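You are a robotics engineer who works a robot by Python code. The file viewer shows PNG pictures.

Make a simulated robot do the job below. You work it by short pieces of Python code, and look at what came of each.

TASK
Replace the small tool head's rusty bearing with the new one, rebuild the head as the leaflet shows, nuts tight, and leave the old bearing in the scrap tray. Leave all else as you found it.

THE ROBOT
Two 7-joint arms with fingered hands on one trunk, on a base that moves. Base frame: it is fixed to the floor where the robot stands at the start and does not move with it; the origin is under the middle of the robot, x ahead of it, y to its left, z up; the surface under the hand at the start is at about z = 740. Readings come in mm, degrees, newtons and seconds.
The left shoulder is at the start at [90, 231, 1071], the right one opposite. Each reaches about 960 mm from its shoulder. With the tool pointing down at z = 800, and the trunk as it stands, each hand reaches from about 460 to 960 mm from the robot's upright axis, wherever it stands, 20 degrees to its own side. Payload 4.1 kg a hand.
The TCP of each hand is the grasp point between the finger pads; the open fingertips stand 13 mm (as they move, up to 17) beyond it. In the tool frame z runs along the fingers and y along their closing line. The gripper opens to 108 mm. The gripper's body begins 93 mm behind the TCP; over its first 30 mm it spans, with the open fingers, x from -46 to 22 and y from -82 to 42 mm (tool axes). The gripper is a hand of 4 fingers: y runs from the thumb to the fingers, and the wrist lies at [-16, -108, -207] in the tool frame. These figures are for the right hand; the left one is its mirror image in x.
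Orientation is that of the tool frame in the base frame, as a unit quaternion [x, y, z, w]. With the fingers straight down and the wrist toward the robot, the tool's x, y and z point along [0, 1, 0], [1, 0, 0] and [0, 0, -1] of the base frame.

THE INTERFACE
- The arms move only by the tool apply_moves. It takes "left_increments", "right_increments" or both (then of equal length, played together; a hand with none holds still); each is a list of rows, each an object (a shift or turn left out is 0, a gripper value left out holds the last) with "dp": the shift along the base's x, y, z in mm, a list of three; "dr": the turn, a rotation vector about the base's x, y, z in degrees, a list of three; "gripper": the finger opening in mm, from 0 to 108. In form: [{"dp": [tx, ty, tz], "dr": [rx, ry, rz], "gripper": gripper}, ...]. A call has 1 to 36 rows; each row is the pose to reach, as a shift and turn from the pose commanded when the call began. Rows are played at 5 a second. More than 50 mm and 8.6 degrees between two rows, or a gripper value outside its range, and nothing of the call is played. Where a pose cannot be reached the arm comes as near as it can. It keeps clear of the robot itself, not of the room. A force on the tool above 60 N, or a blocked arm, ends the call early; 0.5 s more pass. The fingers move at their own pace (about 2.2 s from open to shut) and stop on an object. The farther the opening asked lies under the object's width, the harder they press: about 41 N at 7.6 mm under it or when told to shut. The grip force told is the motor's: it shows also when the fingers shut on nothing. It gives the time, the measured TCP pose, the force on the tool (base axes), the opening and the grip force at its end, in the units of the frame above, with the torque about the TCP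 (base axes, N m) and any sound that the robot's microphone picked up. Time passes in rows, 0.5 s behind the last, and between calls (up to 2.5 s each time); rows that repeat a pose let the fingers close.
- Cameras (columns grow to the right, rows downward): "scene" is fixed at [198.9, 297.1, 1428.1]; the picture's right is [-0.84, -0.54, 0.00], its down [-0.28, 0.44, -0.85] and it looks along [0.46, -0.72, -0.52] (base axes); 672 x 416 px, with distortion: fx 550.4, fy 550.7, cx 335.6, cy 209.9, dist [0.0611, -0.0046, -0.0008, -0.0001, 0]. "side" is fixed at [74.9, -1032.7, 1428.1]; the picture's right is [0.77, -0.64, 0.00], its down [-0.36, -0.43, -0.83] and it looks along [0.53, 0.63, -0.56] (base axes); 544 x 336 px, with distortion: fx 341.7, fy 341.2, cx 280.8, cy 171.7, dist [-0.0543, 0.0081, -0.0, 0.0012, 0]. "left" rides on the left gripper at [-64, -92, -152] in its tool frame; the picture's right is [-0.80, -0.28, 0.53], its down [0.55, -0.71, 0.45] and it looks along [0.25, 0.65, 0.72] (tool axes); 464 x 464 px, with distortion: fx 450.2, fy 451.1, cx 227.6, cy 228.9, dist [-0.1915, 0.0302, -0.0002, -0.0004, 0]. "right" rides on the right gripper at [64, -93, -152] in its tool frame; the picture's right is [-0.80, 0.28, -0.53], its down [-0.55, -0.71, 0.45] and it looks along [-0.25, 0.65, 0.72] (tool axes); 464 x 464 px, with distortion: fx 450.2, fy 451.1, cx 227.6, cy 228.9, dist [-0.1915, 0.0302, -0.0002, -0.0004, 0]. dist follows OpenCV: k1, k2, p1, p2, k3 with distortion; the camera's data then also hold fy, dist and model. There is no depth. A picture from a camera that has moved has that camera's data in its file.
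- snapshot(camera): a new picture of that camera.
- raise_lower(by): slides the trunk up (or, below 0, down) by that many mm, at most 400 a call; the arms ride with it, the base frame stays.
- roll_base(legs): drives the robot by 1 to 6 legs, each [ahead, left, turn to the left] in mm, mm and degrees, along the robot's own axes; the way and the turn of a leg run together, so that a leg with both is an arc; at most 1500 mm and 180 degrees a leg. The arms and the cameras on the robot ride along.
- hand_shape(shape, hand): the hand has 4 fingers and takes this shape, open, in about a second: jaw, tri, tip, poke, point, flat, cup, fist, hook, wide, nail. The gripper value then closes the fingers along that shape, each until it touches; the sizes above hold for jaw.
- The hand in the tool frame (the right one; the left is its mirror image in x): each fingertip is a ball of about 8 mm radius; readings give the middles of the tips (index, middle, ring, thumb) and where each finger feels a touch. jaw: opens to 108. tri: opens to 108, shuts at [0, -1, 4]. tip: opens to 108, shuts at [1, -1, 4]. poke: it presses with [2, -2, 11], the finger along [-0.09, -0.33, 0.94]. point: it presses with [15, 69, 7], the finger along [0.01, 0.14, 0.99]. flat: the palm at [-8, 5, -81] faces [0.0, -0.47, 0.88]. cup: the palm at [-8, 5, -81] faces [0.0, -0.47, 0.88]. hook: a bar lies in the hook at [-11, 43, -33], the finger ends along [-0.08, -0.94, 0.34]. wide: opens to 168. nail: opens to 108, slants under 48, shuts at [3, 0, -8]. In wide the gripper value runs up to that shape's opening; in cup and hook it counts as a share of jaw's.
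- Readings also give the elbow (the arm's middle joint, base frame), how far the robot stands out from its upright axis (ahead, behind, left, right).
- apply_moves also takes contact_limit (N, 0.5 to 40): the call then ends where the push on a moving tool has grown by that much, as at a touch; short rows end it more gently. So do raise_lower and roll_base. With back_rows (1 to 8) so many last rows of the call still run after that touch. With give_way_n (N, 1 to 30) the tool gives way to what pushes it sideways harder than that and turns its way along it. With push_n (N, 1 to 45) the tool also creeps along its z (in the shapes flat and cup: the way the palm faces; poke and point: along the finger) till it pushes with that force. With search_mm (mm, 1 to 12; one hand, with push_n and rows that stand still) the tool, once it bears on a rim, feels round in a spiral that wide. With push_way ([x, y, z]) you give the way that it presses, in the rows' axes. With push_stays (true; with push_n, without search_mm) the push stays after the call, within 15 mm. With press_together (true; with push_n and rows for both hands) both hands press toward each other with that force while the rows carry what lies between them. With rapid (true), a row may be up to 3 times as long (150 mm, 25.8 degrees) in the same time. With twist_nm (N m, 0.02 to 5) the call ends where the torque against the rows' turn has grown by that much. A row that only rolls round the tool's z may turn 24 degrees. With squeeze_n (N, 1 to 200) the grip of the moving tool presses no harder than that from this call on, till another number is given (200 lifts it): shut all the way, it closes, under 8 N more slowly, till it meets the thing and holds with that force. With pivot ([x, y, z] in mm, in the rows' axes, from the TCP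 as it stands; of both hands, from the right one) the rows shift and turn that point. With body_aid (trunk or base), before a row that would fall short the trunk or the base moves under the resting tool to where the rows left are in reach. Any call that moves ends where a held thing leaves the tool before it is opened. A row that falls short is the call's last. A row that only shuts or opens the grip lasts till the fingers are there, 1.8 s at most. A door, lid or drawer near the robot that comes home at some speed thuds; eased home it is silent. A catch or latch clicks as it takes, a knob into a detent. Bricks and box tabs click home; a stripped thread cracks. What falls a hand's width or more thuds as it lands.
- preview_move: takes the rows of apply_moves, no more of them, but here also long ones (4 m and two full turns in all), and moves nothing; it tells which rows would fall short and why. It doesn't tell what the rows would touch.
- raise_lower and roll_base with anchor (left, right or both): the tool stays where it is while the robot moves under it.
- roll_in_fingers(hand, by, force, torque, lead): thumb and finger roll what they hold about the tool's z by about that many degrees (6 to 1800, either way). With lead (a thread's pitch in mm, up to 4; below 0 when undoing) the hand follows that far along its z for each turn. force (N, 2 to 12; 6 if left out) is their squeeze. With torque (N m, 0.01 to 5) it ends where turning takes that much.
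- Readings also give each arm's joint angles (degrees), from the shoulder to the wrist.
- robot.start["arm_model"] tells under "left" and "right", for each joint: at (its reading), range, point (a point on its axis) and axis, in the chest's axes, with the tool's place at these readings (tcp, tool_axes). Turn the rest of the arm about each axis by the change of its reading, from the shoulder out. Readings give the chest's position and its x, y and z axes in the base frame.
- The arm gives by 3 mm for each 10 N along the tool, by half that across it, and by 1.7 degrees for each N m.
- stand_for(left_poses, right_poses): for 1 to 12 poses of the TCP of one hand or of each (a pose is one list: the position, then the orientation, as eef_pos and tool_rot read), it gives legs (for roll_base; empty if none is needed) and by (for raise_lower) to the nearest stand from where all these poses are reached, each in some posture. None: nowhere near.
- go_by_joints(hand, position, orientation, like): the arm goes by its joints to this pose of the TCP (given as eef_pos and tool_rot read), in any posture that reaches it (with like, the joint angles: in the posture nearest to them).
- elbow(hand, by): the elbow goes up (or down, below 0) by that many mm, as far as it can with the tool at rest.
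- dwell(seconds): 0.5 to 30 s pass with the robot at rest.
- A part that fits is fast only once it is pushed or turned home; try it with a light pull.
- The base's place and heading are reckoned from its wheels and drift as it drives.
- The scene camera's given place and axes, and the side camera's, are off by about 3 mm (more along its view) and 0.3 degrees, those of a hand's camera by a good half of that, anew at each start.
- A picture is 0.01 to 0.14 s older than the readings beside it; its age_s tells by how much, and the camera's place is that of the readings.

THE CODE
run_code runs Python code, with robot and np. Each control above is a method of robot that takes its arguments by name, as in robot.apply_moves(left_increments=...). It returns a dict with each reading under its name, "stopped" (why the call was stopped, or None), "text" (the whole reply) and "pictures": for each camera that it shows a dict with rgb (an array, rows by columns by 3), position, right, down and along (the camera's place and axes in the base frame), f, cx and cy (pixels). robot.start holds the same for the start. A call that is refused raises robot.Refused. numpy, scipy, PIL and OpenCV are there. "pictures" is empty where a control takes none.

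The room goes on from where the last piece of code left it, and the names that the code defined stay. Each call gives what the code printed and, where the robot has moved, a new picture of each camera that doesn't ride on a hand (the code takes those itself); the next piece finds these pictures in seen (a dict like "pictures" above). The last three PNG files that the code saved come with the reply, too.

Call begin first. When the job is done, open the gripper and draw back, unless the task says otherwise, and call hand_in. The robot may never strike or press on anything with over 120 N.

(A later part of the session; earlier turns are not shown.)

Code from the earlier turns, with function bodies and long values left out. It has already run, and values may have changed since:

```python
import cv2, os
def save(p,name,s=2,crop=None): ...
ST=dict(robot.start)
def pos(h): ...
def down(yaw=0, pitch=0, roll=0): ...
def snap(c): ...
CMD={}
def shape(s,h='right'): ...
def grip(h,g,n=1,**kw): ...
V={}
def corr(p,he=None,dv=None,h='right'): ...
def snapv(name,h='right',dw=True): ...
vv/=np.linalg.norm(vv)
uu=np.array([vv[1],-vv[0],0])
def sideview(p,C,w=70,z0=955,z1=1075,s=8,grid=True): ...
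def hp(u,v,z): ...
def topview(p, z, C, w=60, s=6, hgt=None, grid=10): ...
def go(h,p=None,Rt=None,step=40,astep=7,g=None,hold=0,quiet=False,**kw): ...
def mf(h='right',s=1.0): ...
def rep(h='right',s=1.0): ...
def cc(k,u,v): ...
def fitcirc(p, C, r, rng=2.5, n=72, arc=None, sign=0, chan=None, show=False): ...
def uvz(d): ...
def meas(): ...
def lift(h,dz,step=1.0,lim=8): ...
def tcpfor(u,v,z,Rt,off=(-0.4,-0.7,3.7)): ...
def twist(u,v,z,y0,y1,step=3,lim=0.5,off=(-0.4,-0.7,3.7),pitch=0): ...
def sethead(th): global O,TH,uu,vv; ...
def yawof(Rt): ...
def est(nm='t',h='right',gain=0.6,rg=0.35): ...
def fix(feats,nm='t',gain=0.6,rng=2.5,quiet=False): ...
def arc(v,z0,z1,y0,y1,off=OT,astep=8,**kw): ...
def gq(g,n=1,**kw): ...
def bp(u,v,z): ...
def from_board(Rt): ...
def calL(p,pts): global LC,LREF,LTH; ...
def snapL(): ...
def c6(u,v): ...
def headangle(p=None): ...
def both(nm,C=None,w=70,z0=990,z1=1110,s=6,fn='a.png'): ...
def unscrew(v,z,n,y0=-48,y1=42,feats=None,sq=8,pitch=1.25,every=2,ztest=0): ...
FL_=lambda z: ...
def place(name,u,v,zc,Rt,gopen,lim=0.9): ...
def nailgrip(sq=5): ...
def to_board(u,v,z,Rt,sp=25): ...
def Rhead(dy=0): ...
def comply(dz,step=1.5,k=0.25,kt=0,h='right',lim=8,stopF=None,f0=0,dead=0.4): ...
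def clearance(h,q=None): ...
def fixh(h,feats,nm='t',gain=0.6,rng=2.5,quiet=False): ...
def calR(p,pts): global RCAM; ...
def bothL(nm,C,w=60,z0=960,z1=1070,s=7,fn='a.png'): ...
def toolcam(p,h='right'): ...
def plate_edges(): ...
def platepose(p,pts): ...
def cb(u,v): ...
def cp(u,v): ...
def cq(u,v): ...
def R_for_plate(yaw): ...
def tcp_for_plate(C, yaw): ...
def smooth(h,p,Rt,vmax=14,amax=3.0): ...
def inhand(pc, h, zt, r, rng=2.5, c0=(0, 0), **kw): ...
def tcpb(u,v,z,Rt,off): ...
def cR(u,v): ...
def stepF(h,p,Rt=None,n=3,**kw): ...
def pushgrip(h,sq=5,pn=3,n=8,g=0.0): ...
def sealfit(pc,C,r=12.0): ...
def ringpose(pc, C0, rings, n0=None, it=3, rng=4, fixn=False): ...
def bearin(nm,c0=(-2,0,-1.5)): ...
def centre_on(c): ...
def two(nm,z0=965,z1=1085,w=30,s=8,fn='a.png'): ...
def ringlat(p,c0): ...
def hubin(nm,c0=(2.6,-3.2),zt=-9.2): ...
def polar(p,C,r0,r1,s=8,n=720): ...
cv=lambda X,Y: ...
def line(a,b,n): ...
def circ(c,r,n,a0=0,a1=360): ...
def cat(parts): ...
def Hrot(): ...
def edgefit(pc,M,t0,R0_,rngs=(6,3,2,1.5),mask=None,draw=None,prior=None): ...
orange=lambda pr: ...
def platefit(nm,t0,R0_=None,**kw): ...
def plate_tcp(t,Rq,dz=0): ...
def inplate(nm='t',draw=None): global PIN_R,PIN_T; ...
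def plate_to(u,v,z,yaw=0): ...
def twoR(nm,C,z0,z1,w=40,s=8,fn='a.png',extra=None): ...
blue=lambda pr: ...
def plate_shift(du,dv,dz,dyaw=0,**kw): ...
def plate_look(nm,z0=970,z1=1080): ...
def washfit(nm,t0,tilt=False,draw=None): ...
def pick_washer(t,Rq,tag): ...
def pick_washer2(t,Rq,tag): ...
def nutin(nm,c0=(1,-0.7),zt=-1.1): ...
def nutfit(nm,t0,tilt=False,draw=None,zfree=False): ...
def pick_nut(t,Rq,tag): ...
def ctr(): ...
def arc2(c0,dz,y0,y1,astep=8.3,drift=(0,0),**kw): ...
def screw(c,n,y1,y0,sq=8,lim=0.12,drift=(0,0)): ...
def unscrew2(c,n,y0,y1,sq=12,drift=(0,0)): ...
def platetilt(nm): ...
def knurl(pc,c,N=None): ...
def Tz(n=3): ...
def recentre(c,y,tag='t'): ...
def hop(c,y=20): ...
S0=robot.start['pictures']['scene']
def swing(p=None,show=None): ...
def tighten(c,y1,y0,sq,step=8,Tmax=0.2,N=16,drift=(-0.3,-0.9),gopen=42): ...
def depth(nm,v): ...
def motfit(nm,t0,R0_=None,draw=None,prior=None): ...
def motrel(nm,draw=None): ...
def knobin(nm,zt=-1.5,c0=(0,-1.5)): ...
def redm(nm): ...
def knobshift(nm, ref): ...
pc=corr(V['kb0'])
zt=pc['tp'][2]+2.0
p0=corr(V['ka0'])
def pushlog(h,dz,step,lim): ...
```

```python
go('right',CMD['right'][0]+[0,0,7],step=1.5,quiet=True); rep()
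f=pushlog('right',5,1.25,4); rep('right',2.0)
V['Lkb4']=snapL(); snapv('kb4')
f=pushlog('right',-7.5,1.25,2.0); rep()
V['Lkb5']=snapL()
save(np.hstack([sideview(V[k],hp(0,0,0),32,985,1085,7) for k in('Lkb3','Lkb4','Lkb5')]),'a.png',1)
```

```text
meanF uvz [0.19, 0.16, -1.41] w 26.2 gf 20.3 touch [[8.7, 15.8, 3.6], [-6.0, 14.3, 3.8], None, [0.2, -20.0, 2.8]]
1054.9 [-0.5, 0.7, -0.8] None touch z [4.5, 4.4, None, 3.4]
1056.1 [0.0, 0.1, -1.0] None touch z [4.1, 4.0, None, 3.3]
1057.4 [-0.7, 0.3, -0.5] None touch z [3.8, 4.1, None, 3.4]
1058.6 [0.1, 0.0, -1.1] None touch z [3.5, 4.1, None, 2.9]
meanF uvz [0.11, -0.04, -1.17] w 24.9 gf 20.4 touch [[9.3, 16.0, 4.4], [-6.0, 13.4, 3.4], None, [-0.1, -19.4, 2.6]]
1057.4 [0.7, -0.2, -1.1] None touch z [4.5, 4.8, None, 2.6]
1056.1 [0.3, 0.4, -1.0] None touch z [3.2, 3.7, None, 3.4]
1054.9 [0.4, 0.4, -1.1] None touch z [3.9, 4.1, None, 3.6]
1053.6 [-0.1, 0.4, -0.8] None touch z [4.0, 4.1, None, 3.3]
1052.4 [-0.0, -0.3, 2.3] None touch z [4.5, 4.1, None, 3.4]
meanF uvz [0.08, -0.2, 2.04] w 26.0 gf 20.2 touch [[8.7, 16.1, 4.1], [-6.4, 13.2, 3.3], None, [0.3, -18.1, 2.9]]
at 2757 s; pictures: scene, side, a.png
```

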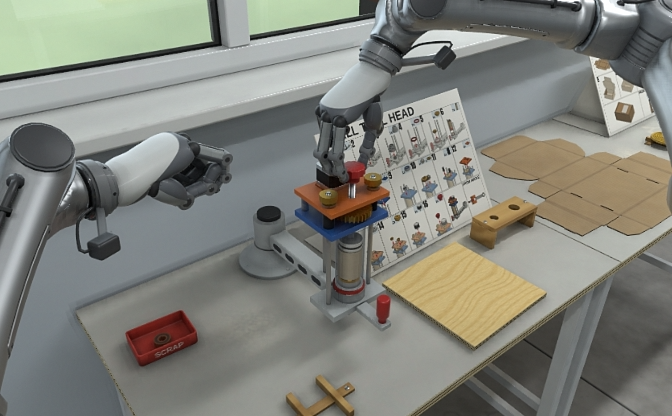

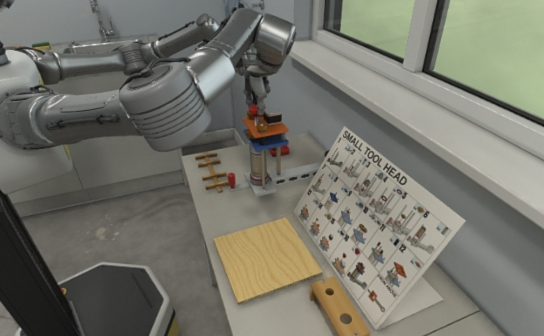

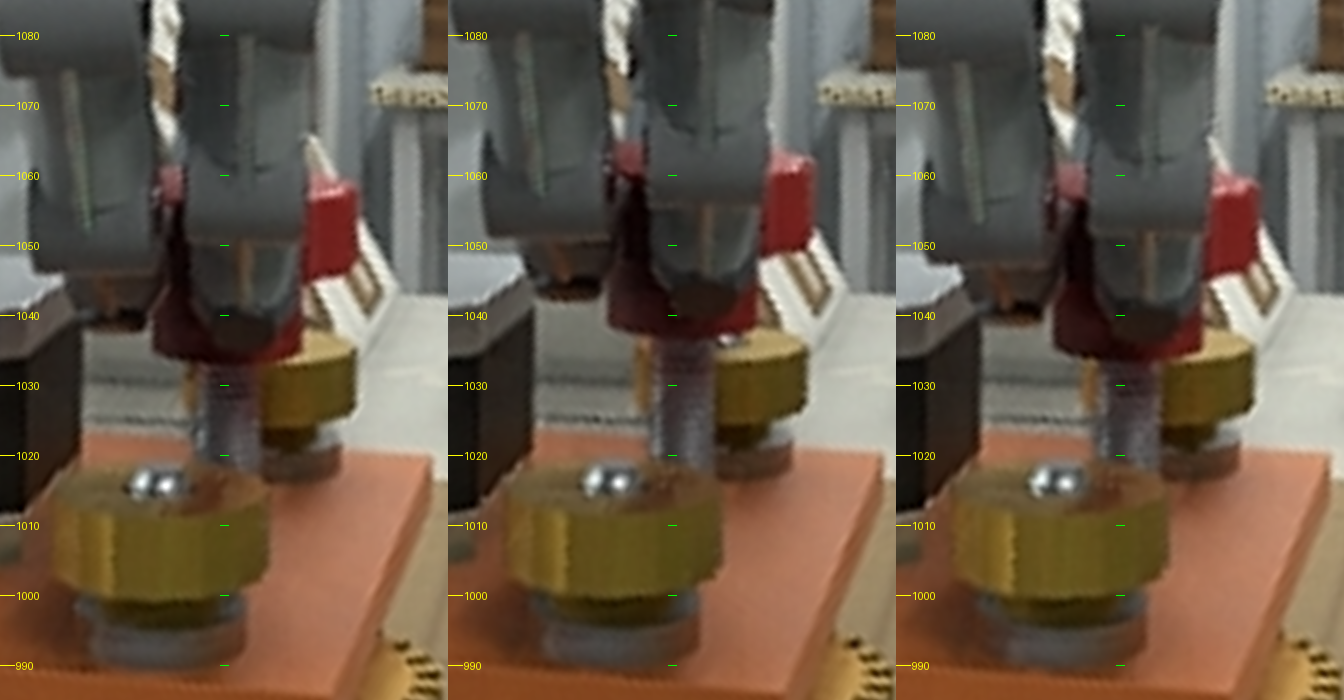

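```python
print(stepF('right',CMD['right'][0]+[0,0,0.6],n=1))
grip('right',60,2); rep(); lift('right',9,3,lim=1.5)
go('right',V['k0']['tp'],V['k0']['tr'],step=6,contact_limit=1.5,quiet=True,hold=1)
pc,e=est('fin0',gain=0.8); V['Lfin0']=snapL()
smooth('right',V['h27']['tp'],V['h27']['tr'],vmax=15,amax=5); est('fin1',gain=0.8)
smooth('right',V['h-18']['tp'],V['h-18']['tr'],vmax=15,amax=5); est('fin2',gain=0.8)
save(np.vstack([np.hstack([cv2.resize(V[k]['rgb'][164:464,0:300],(540,540),interpolation=cv2.INTER_CUBIC) for k in ks]) for ks in (('k0','h27','h-18'),('fin0','fin1','fin2'))]),'a.png',1)
save(sideview(snapL(),hp(20,0,0),65,930,1075,6),'b.png',1)
for nm in('h27','fin1','h-18','fin2'): print(nm,[depth(nm,v) for v in(-44,44)])
print(swing(),ST.get('heard'))
```

```text
[-0.1 -0.1  1.8]
grip->60: w=59.8 gf=0.0 F=[-0.4, -0.4, 0.0] tips=[[8.7, 37.4, 3.7], [-9.4, 37.9, 4.5], [-27.0, -8.1, -60.0], [-4.5, -37.3, 3.1]] {}
meanF uvz [-0.28, -0.03, -0.22] w 59.8 gf 0.0 touch None
1056.0:(0.3,0.3,0.1) 1059.0:(0.1,-0.2,-0.0) 1062.0:(0.2,-0.1,-0.1)
h27 [(2.35, 0.44, [0.85, 2.97, 0.96]), (2.53, 0.62, [0.89, 2.95, 0.96])]
fin1 [(2.26, 0.43, [0.81, 3.18, 0.94]), (2.65, 0.61, [0.92, 2.89, 1.0])]
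h-18 [(2.31, 0.6, [0.96, 2.86, 0.92]), (2.43, 0.47, [0.85, 2.94, 1.0])]
fin2 [(2.81, 0.59, [0.94, 2.91, 1.0]), (2.85, 0.46, [0.82, 2.96, 1.0])]
(0.0, 0.001) None
at 2773 s; pictures: scene, side, a.png, b.png
```

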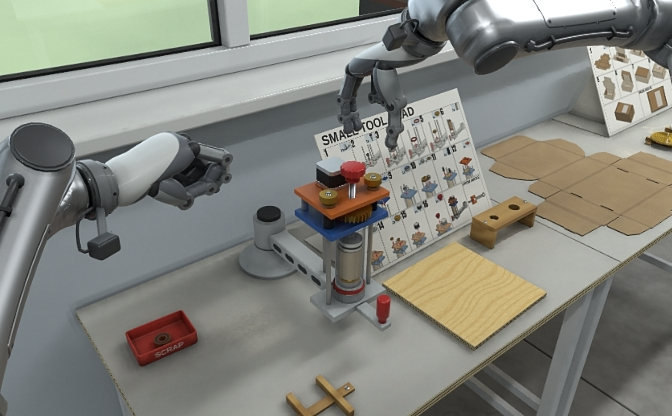

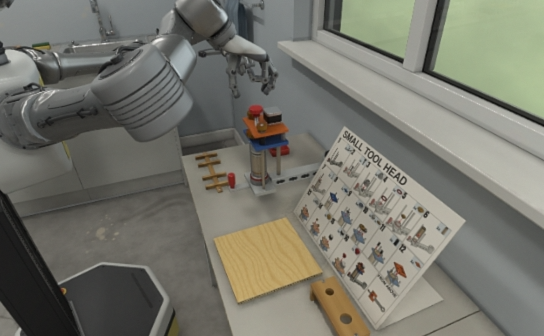

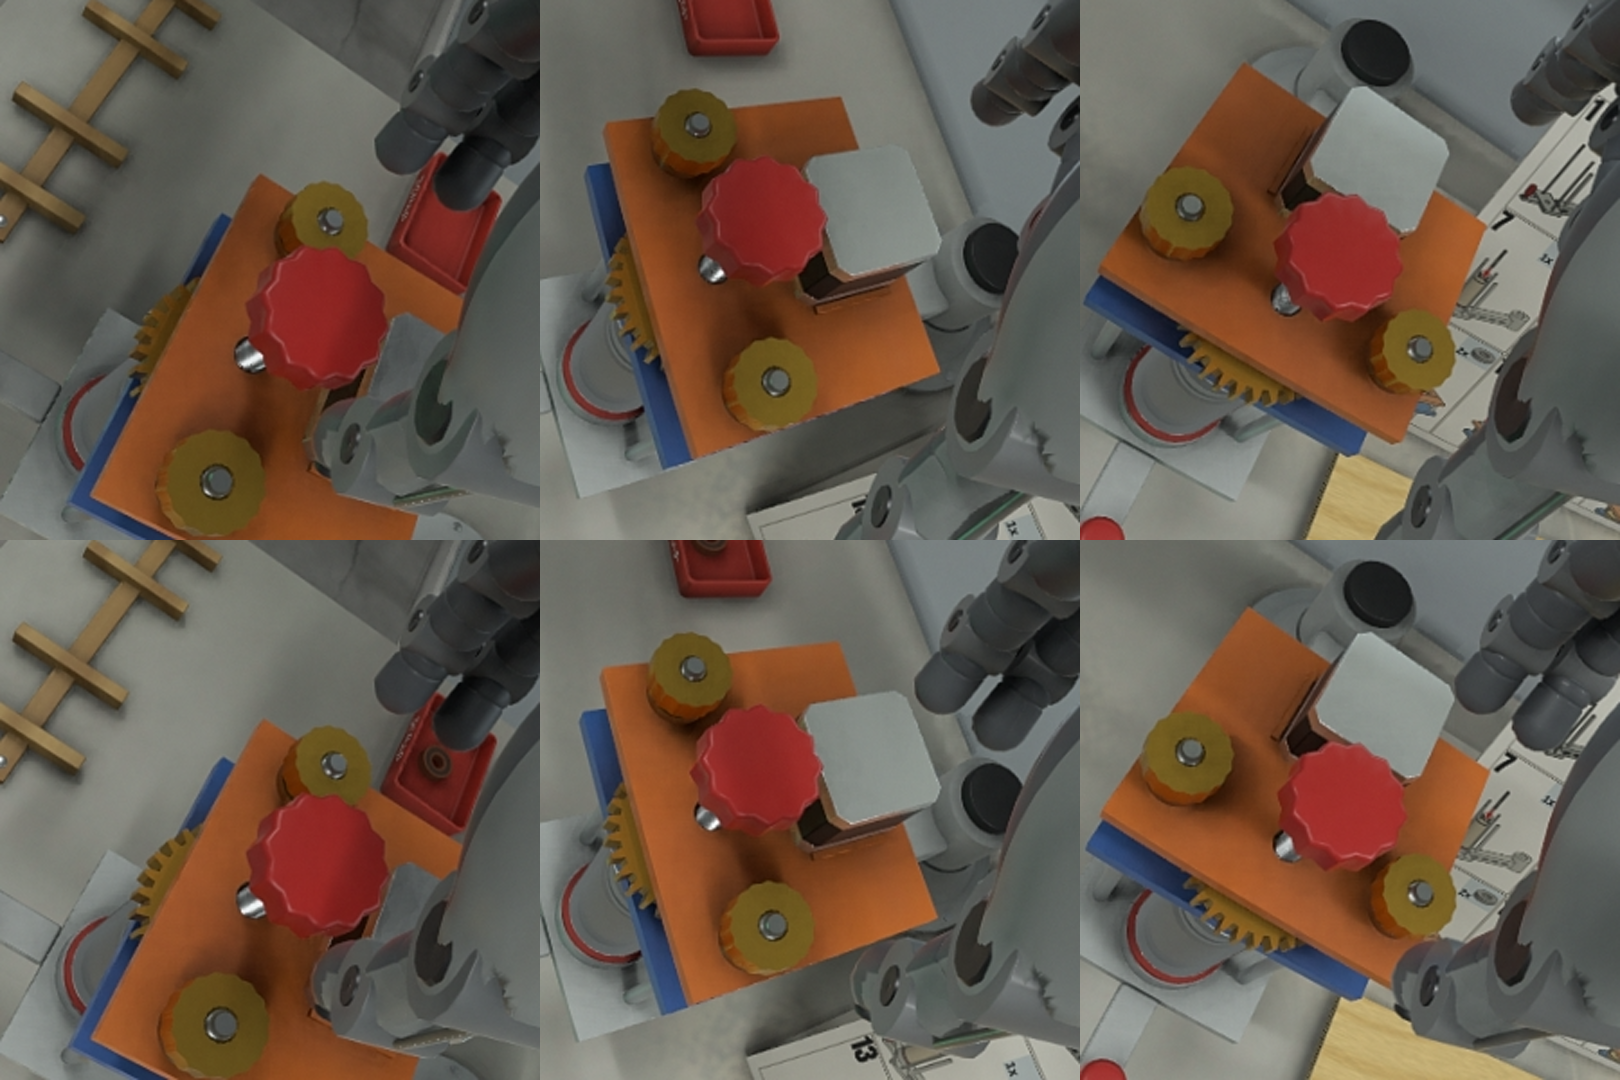

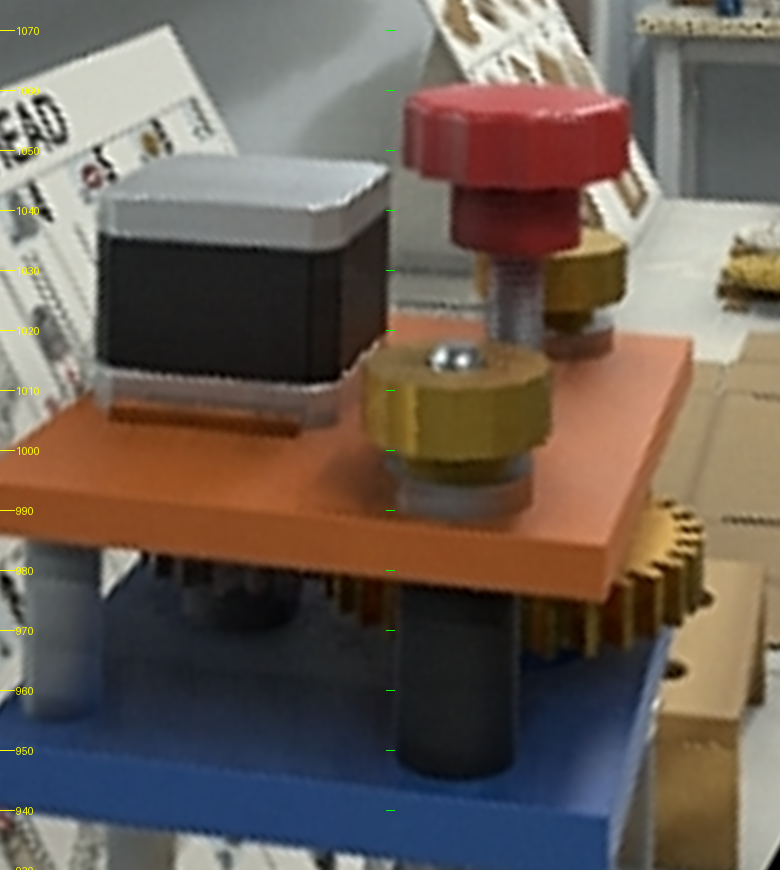

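```python
for nm in('ne3','mb0','mb4','fin1','fin2'):
    pc=corr(V[nm]); print(nm,[knurl(pc,hp(0,v,1026.8),16) for v in(-44,44)])
smooth('right',CMD['right'][0]+[-20,-20,50],CMD['right'][1],vmax=15)
smooth('right',np.array([420,-450,1150.]),down(-10),vmax=22,amax=4)
smooth('left',np.array([600,20,1120.]),down(-55,20),vmax=20,amax=4)
shape('jaw','right'); shape('jaw','left'); grip('right',108,1); grip('left',108,1)
mf('right',2); rep('right'); rep('left'); print(ST.get('heard'),pos('right'),pos('left'))
a=snap('scene'); b=snap('side'); S1=robot.start['pictures']['side']
save(np.vstack([np.hstack([S0['rgb'][120:416,100:580],a['rgb'][120:416,100:580]]),np.hstack([cv2.resize(x['rgb'][90:336,130:430],(480,394),interpolation=cv2.INTER_CUBIC) for x in(S1,b)])]),'a.png',1.8)
save(np.hstack([x['rgb'][145:335,285:405] for x in(S0,a)]),'b.png',5)
```

```text
ne3 [(np.float64(0.24), 16, np.float64(7.3)), (np.float64(0.231), 16, np.float64(9.7))]
mb0 [(np.float64(0.276), 16, np.float64(9.2)), (np.float64(0.215), 16, np.float64(10.0))]
mb4 [(np.float64(0.222), 16, np.float64(8.5)), (np.float64(0.236), 16, np.float64(10.1))]
fin1 [(np.float64(0.262), 16, np.float64(9.3)), (np.float64(0.224), 16, np.float64(10.4))]
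fin2 [(np.float64(0.23), 16, np.float64(9.3)), (np.float64(0.238), 16, np.float64(9.8))]
jaw 104.4 [[8.4, 61.0, 3.9], [-8.6, 61.8, 3.7], [-28.1, 55.7, 0.7], [-6.7, -61.2, 2.1]] None
jaw 100.3 [[-8.0, 57.8, 5.0], [10.1, 53.0, 4.8], [28.2, 55.5, 2.0], [7.4, -57.0, 2.7]] None
grip->108: w=106.1 gf=0.0 F=[-0.3, -0.3, -0.5] tips=[[9.4, 60.3, 4.0], [-8.6, 61.8, 3.7], [-28.2, 62.7, -0.3], [-6.7, -61.2, 2.1]] {}
grip->108: w=103.2 gf=0.0 F=[0.3, 0.1, -0.3] tips=[[-7.6, 61.2, 4.0], [10.1, 61.8, 4.2], [26.4, 61.4, -0.3], [6.7, -61.8, 1.6]] {}
meanF uvz [-0.26, -0.3, -0.04] w 106.1 gf 0.1 touch None
meanF uvz [0.19, 0.09, -0.09] w 103.2 gf 0.0 touch None
None [ 418.8 -449.8 1147.7] [ 600.    19.1 1121.6]
at 2789 s; pictures: scene, side, a.png, b.png
```

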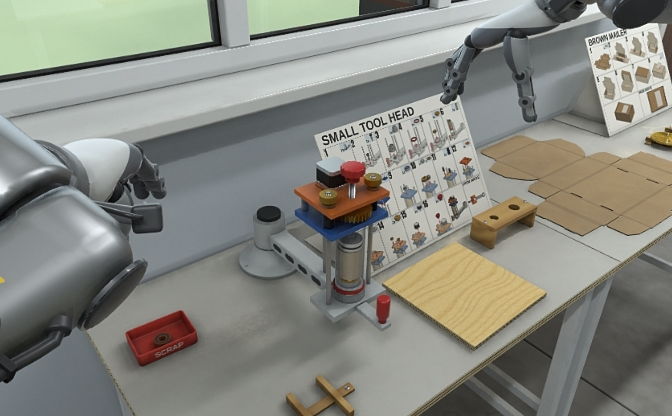

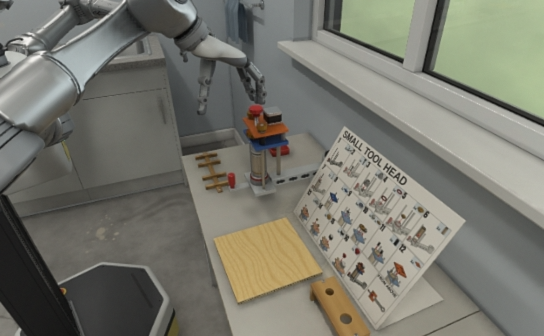

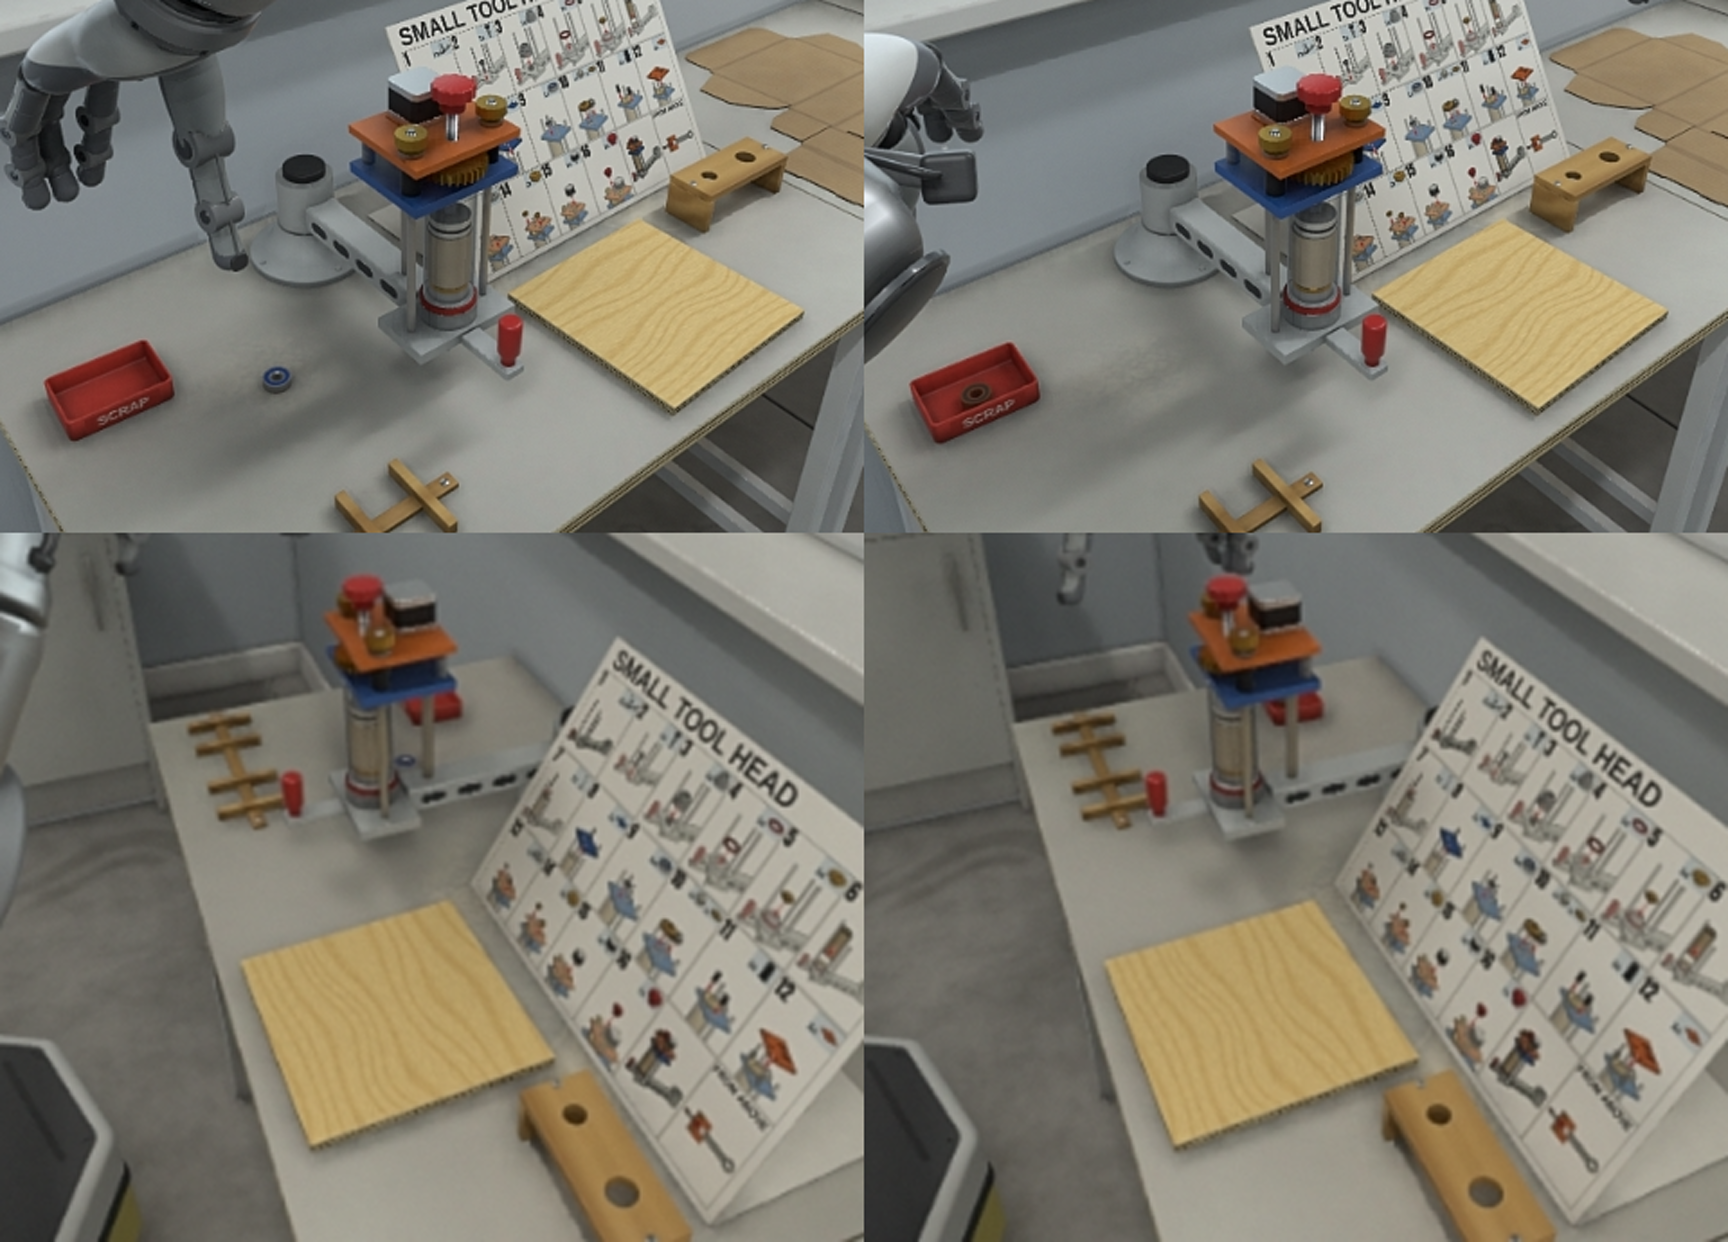

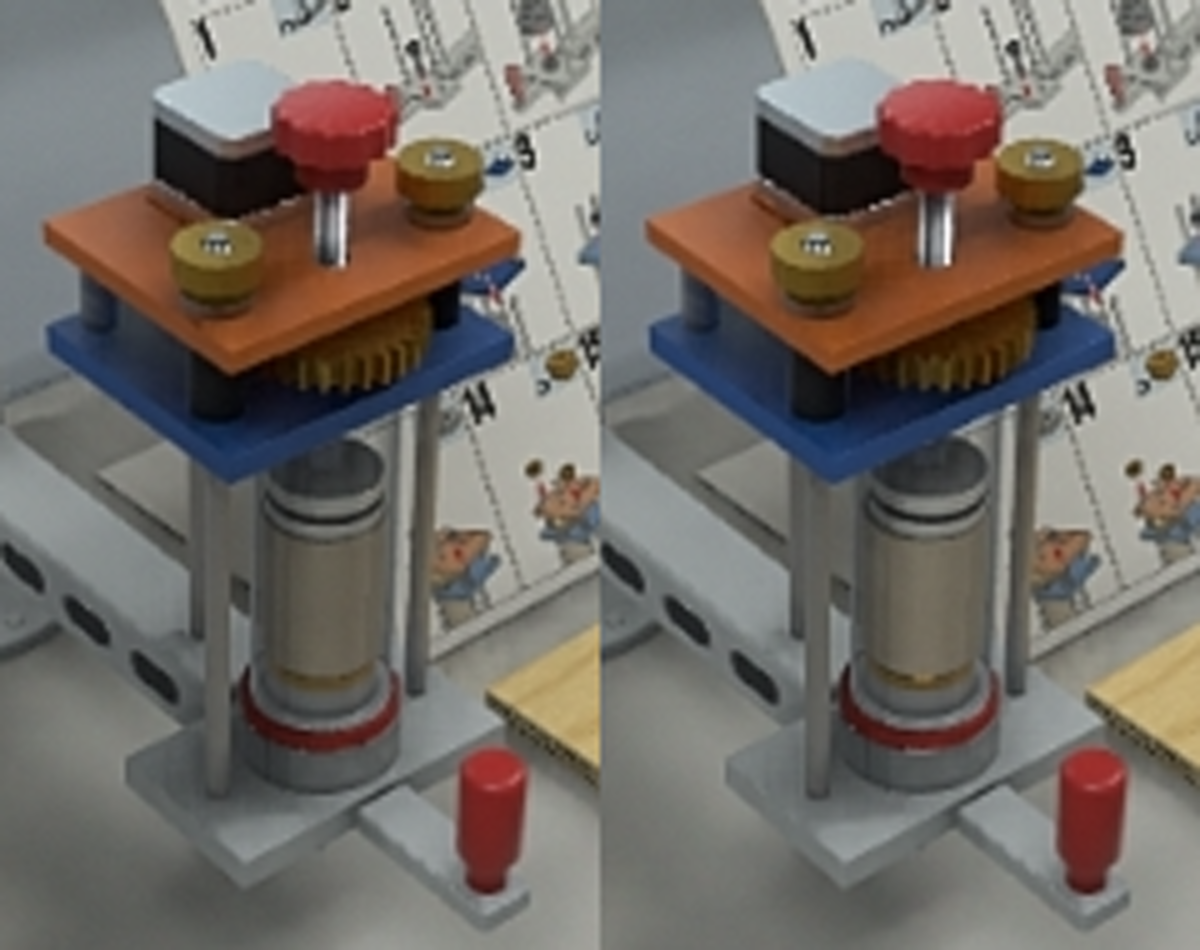

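Request:
hand_in()

```text
Handed in.
```

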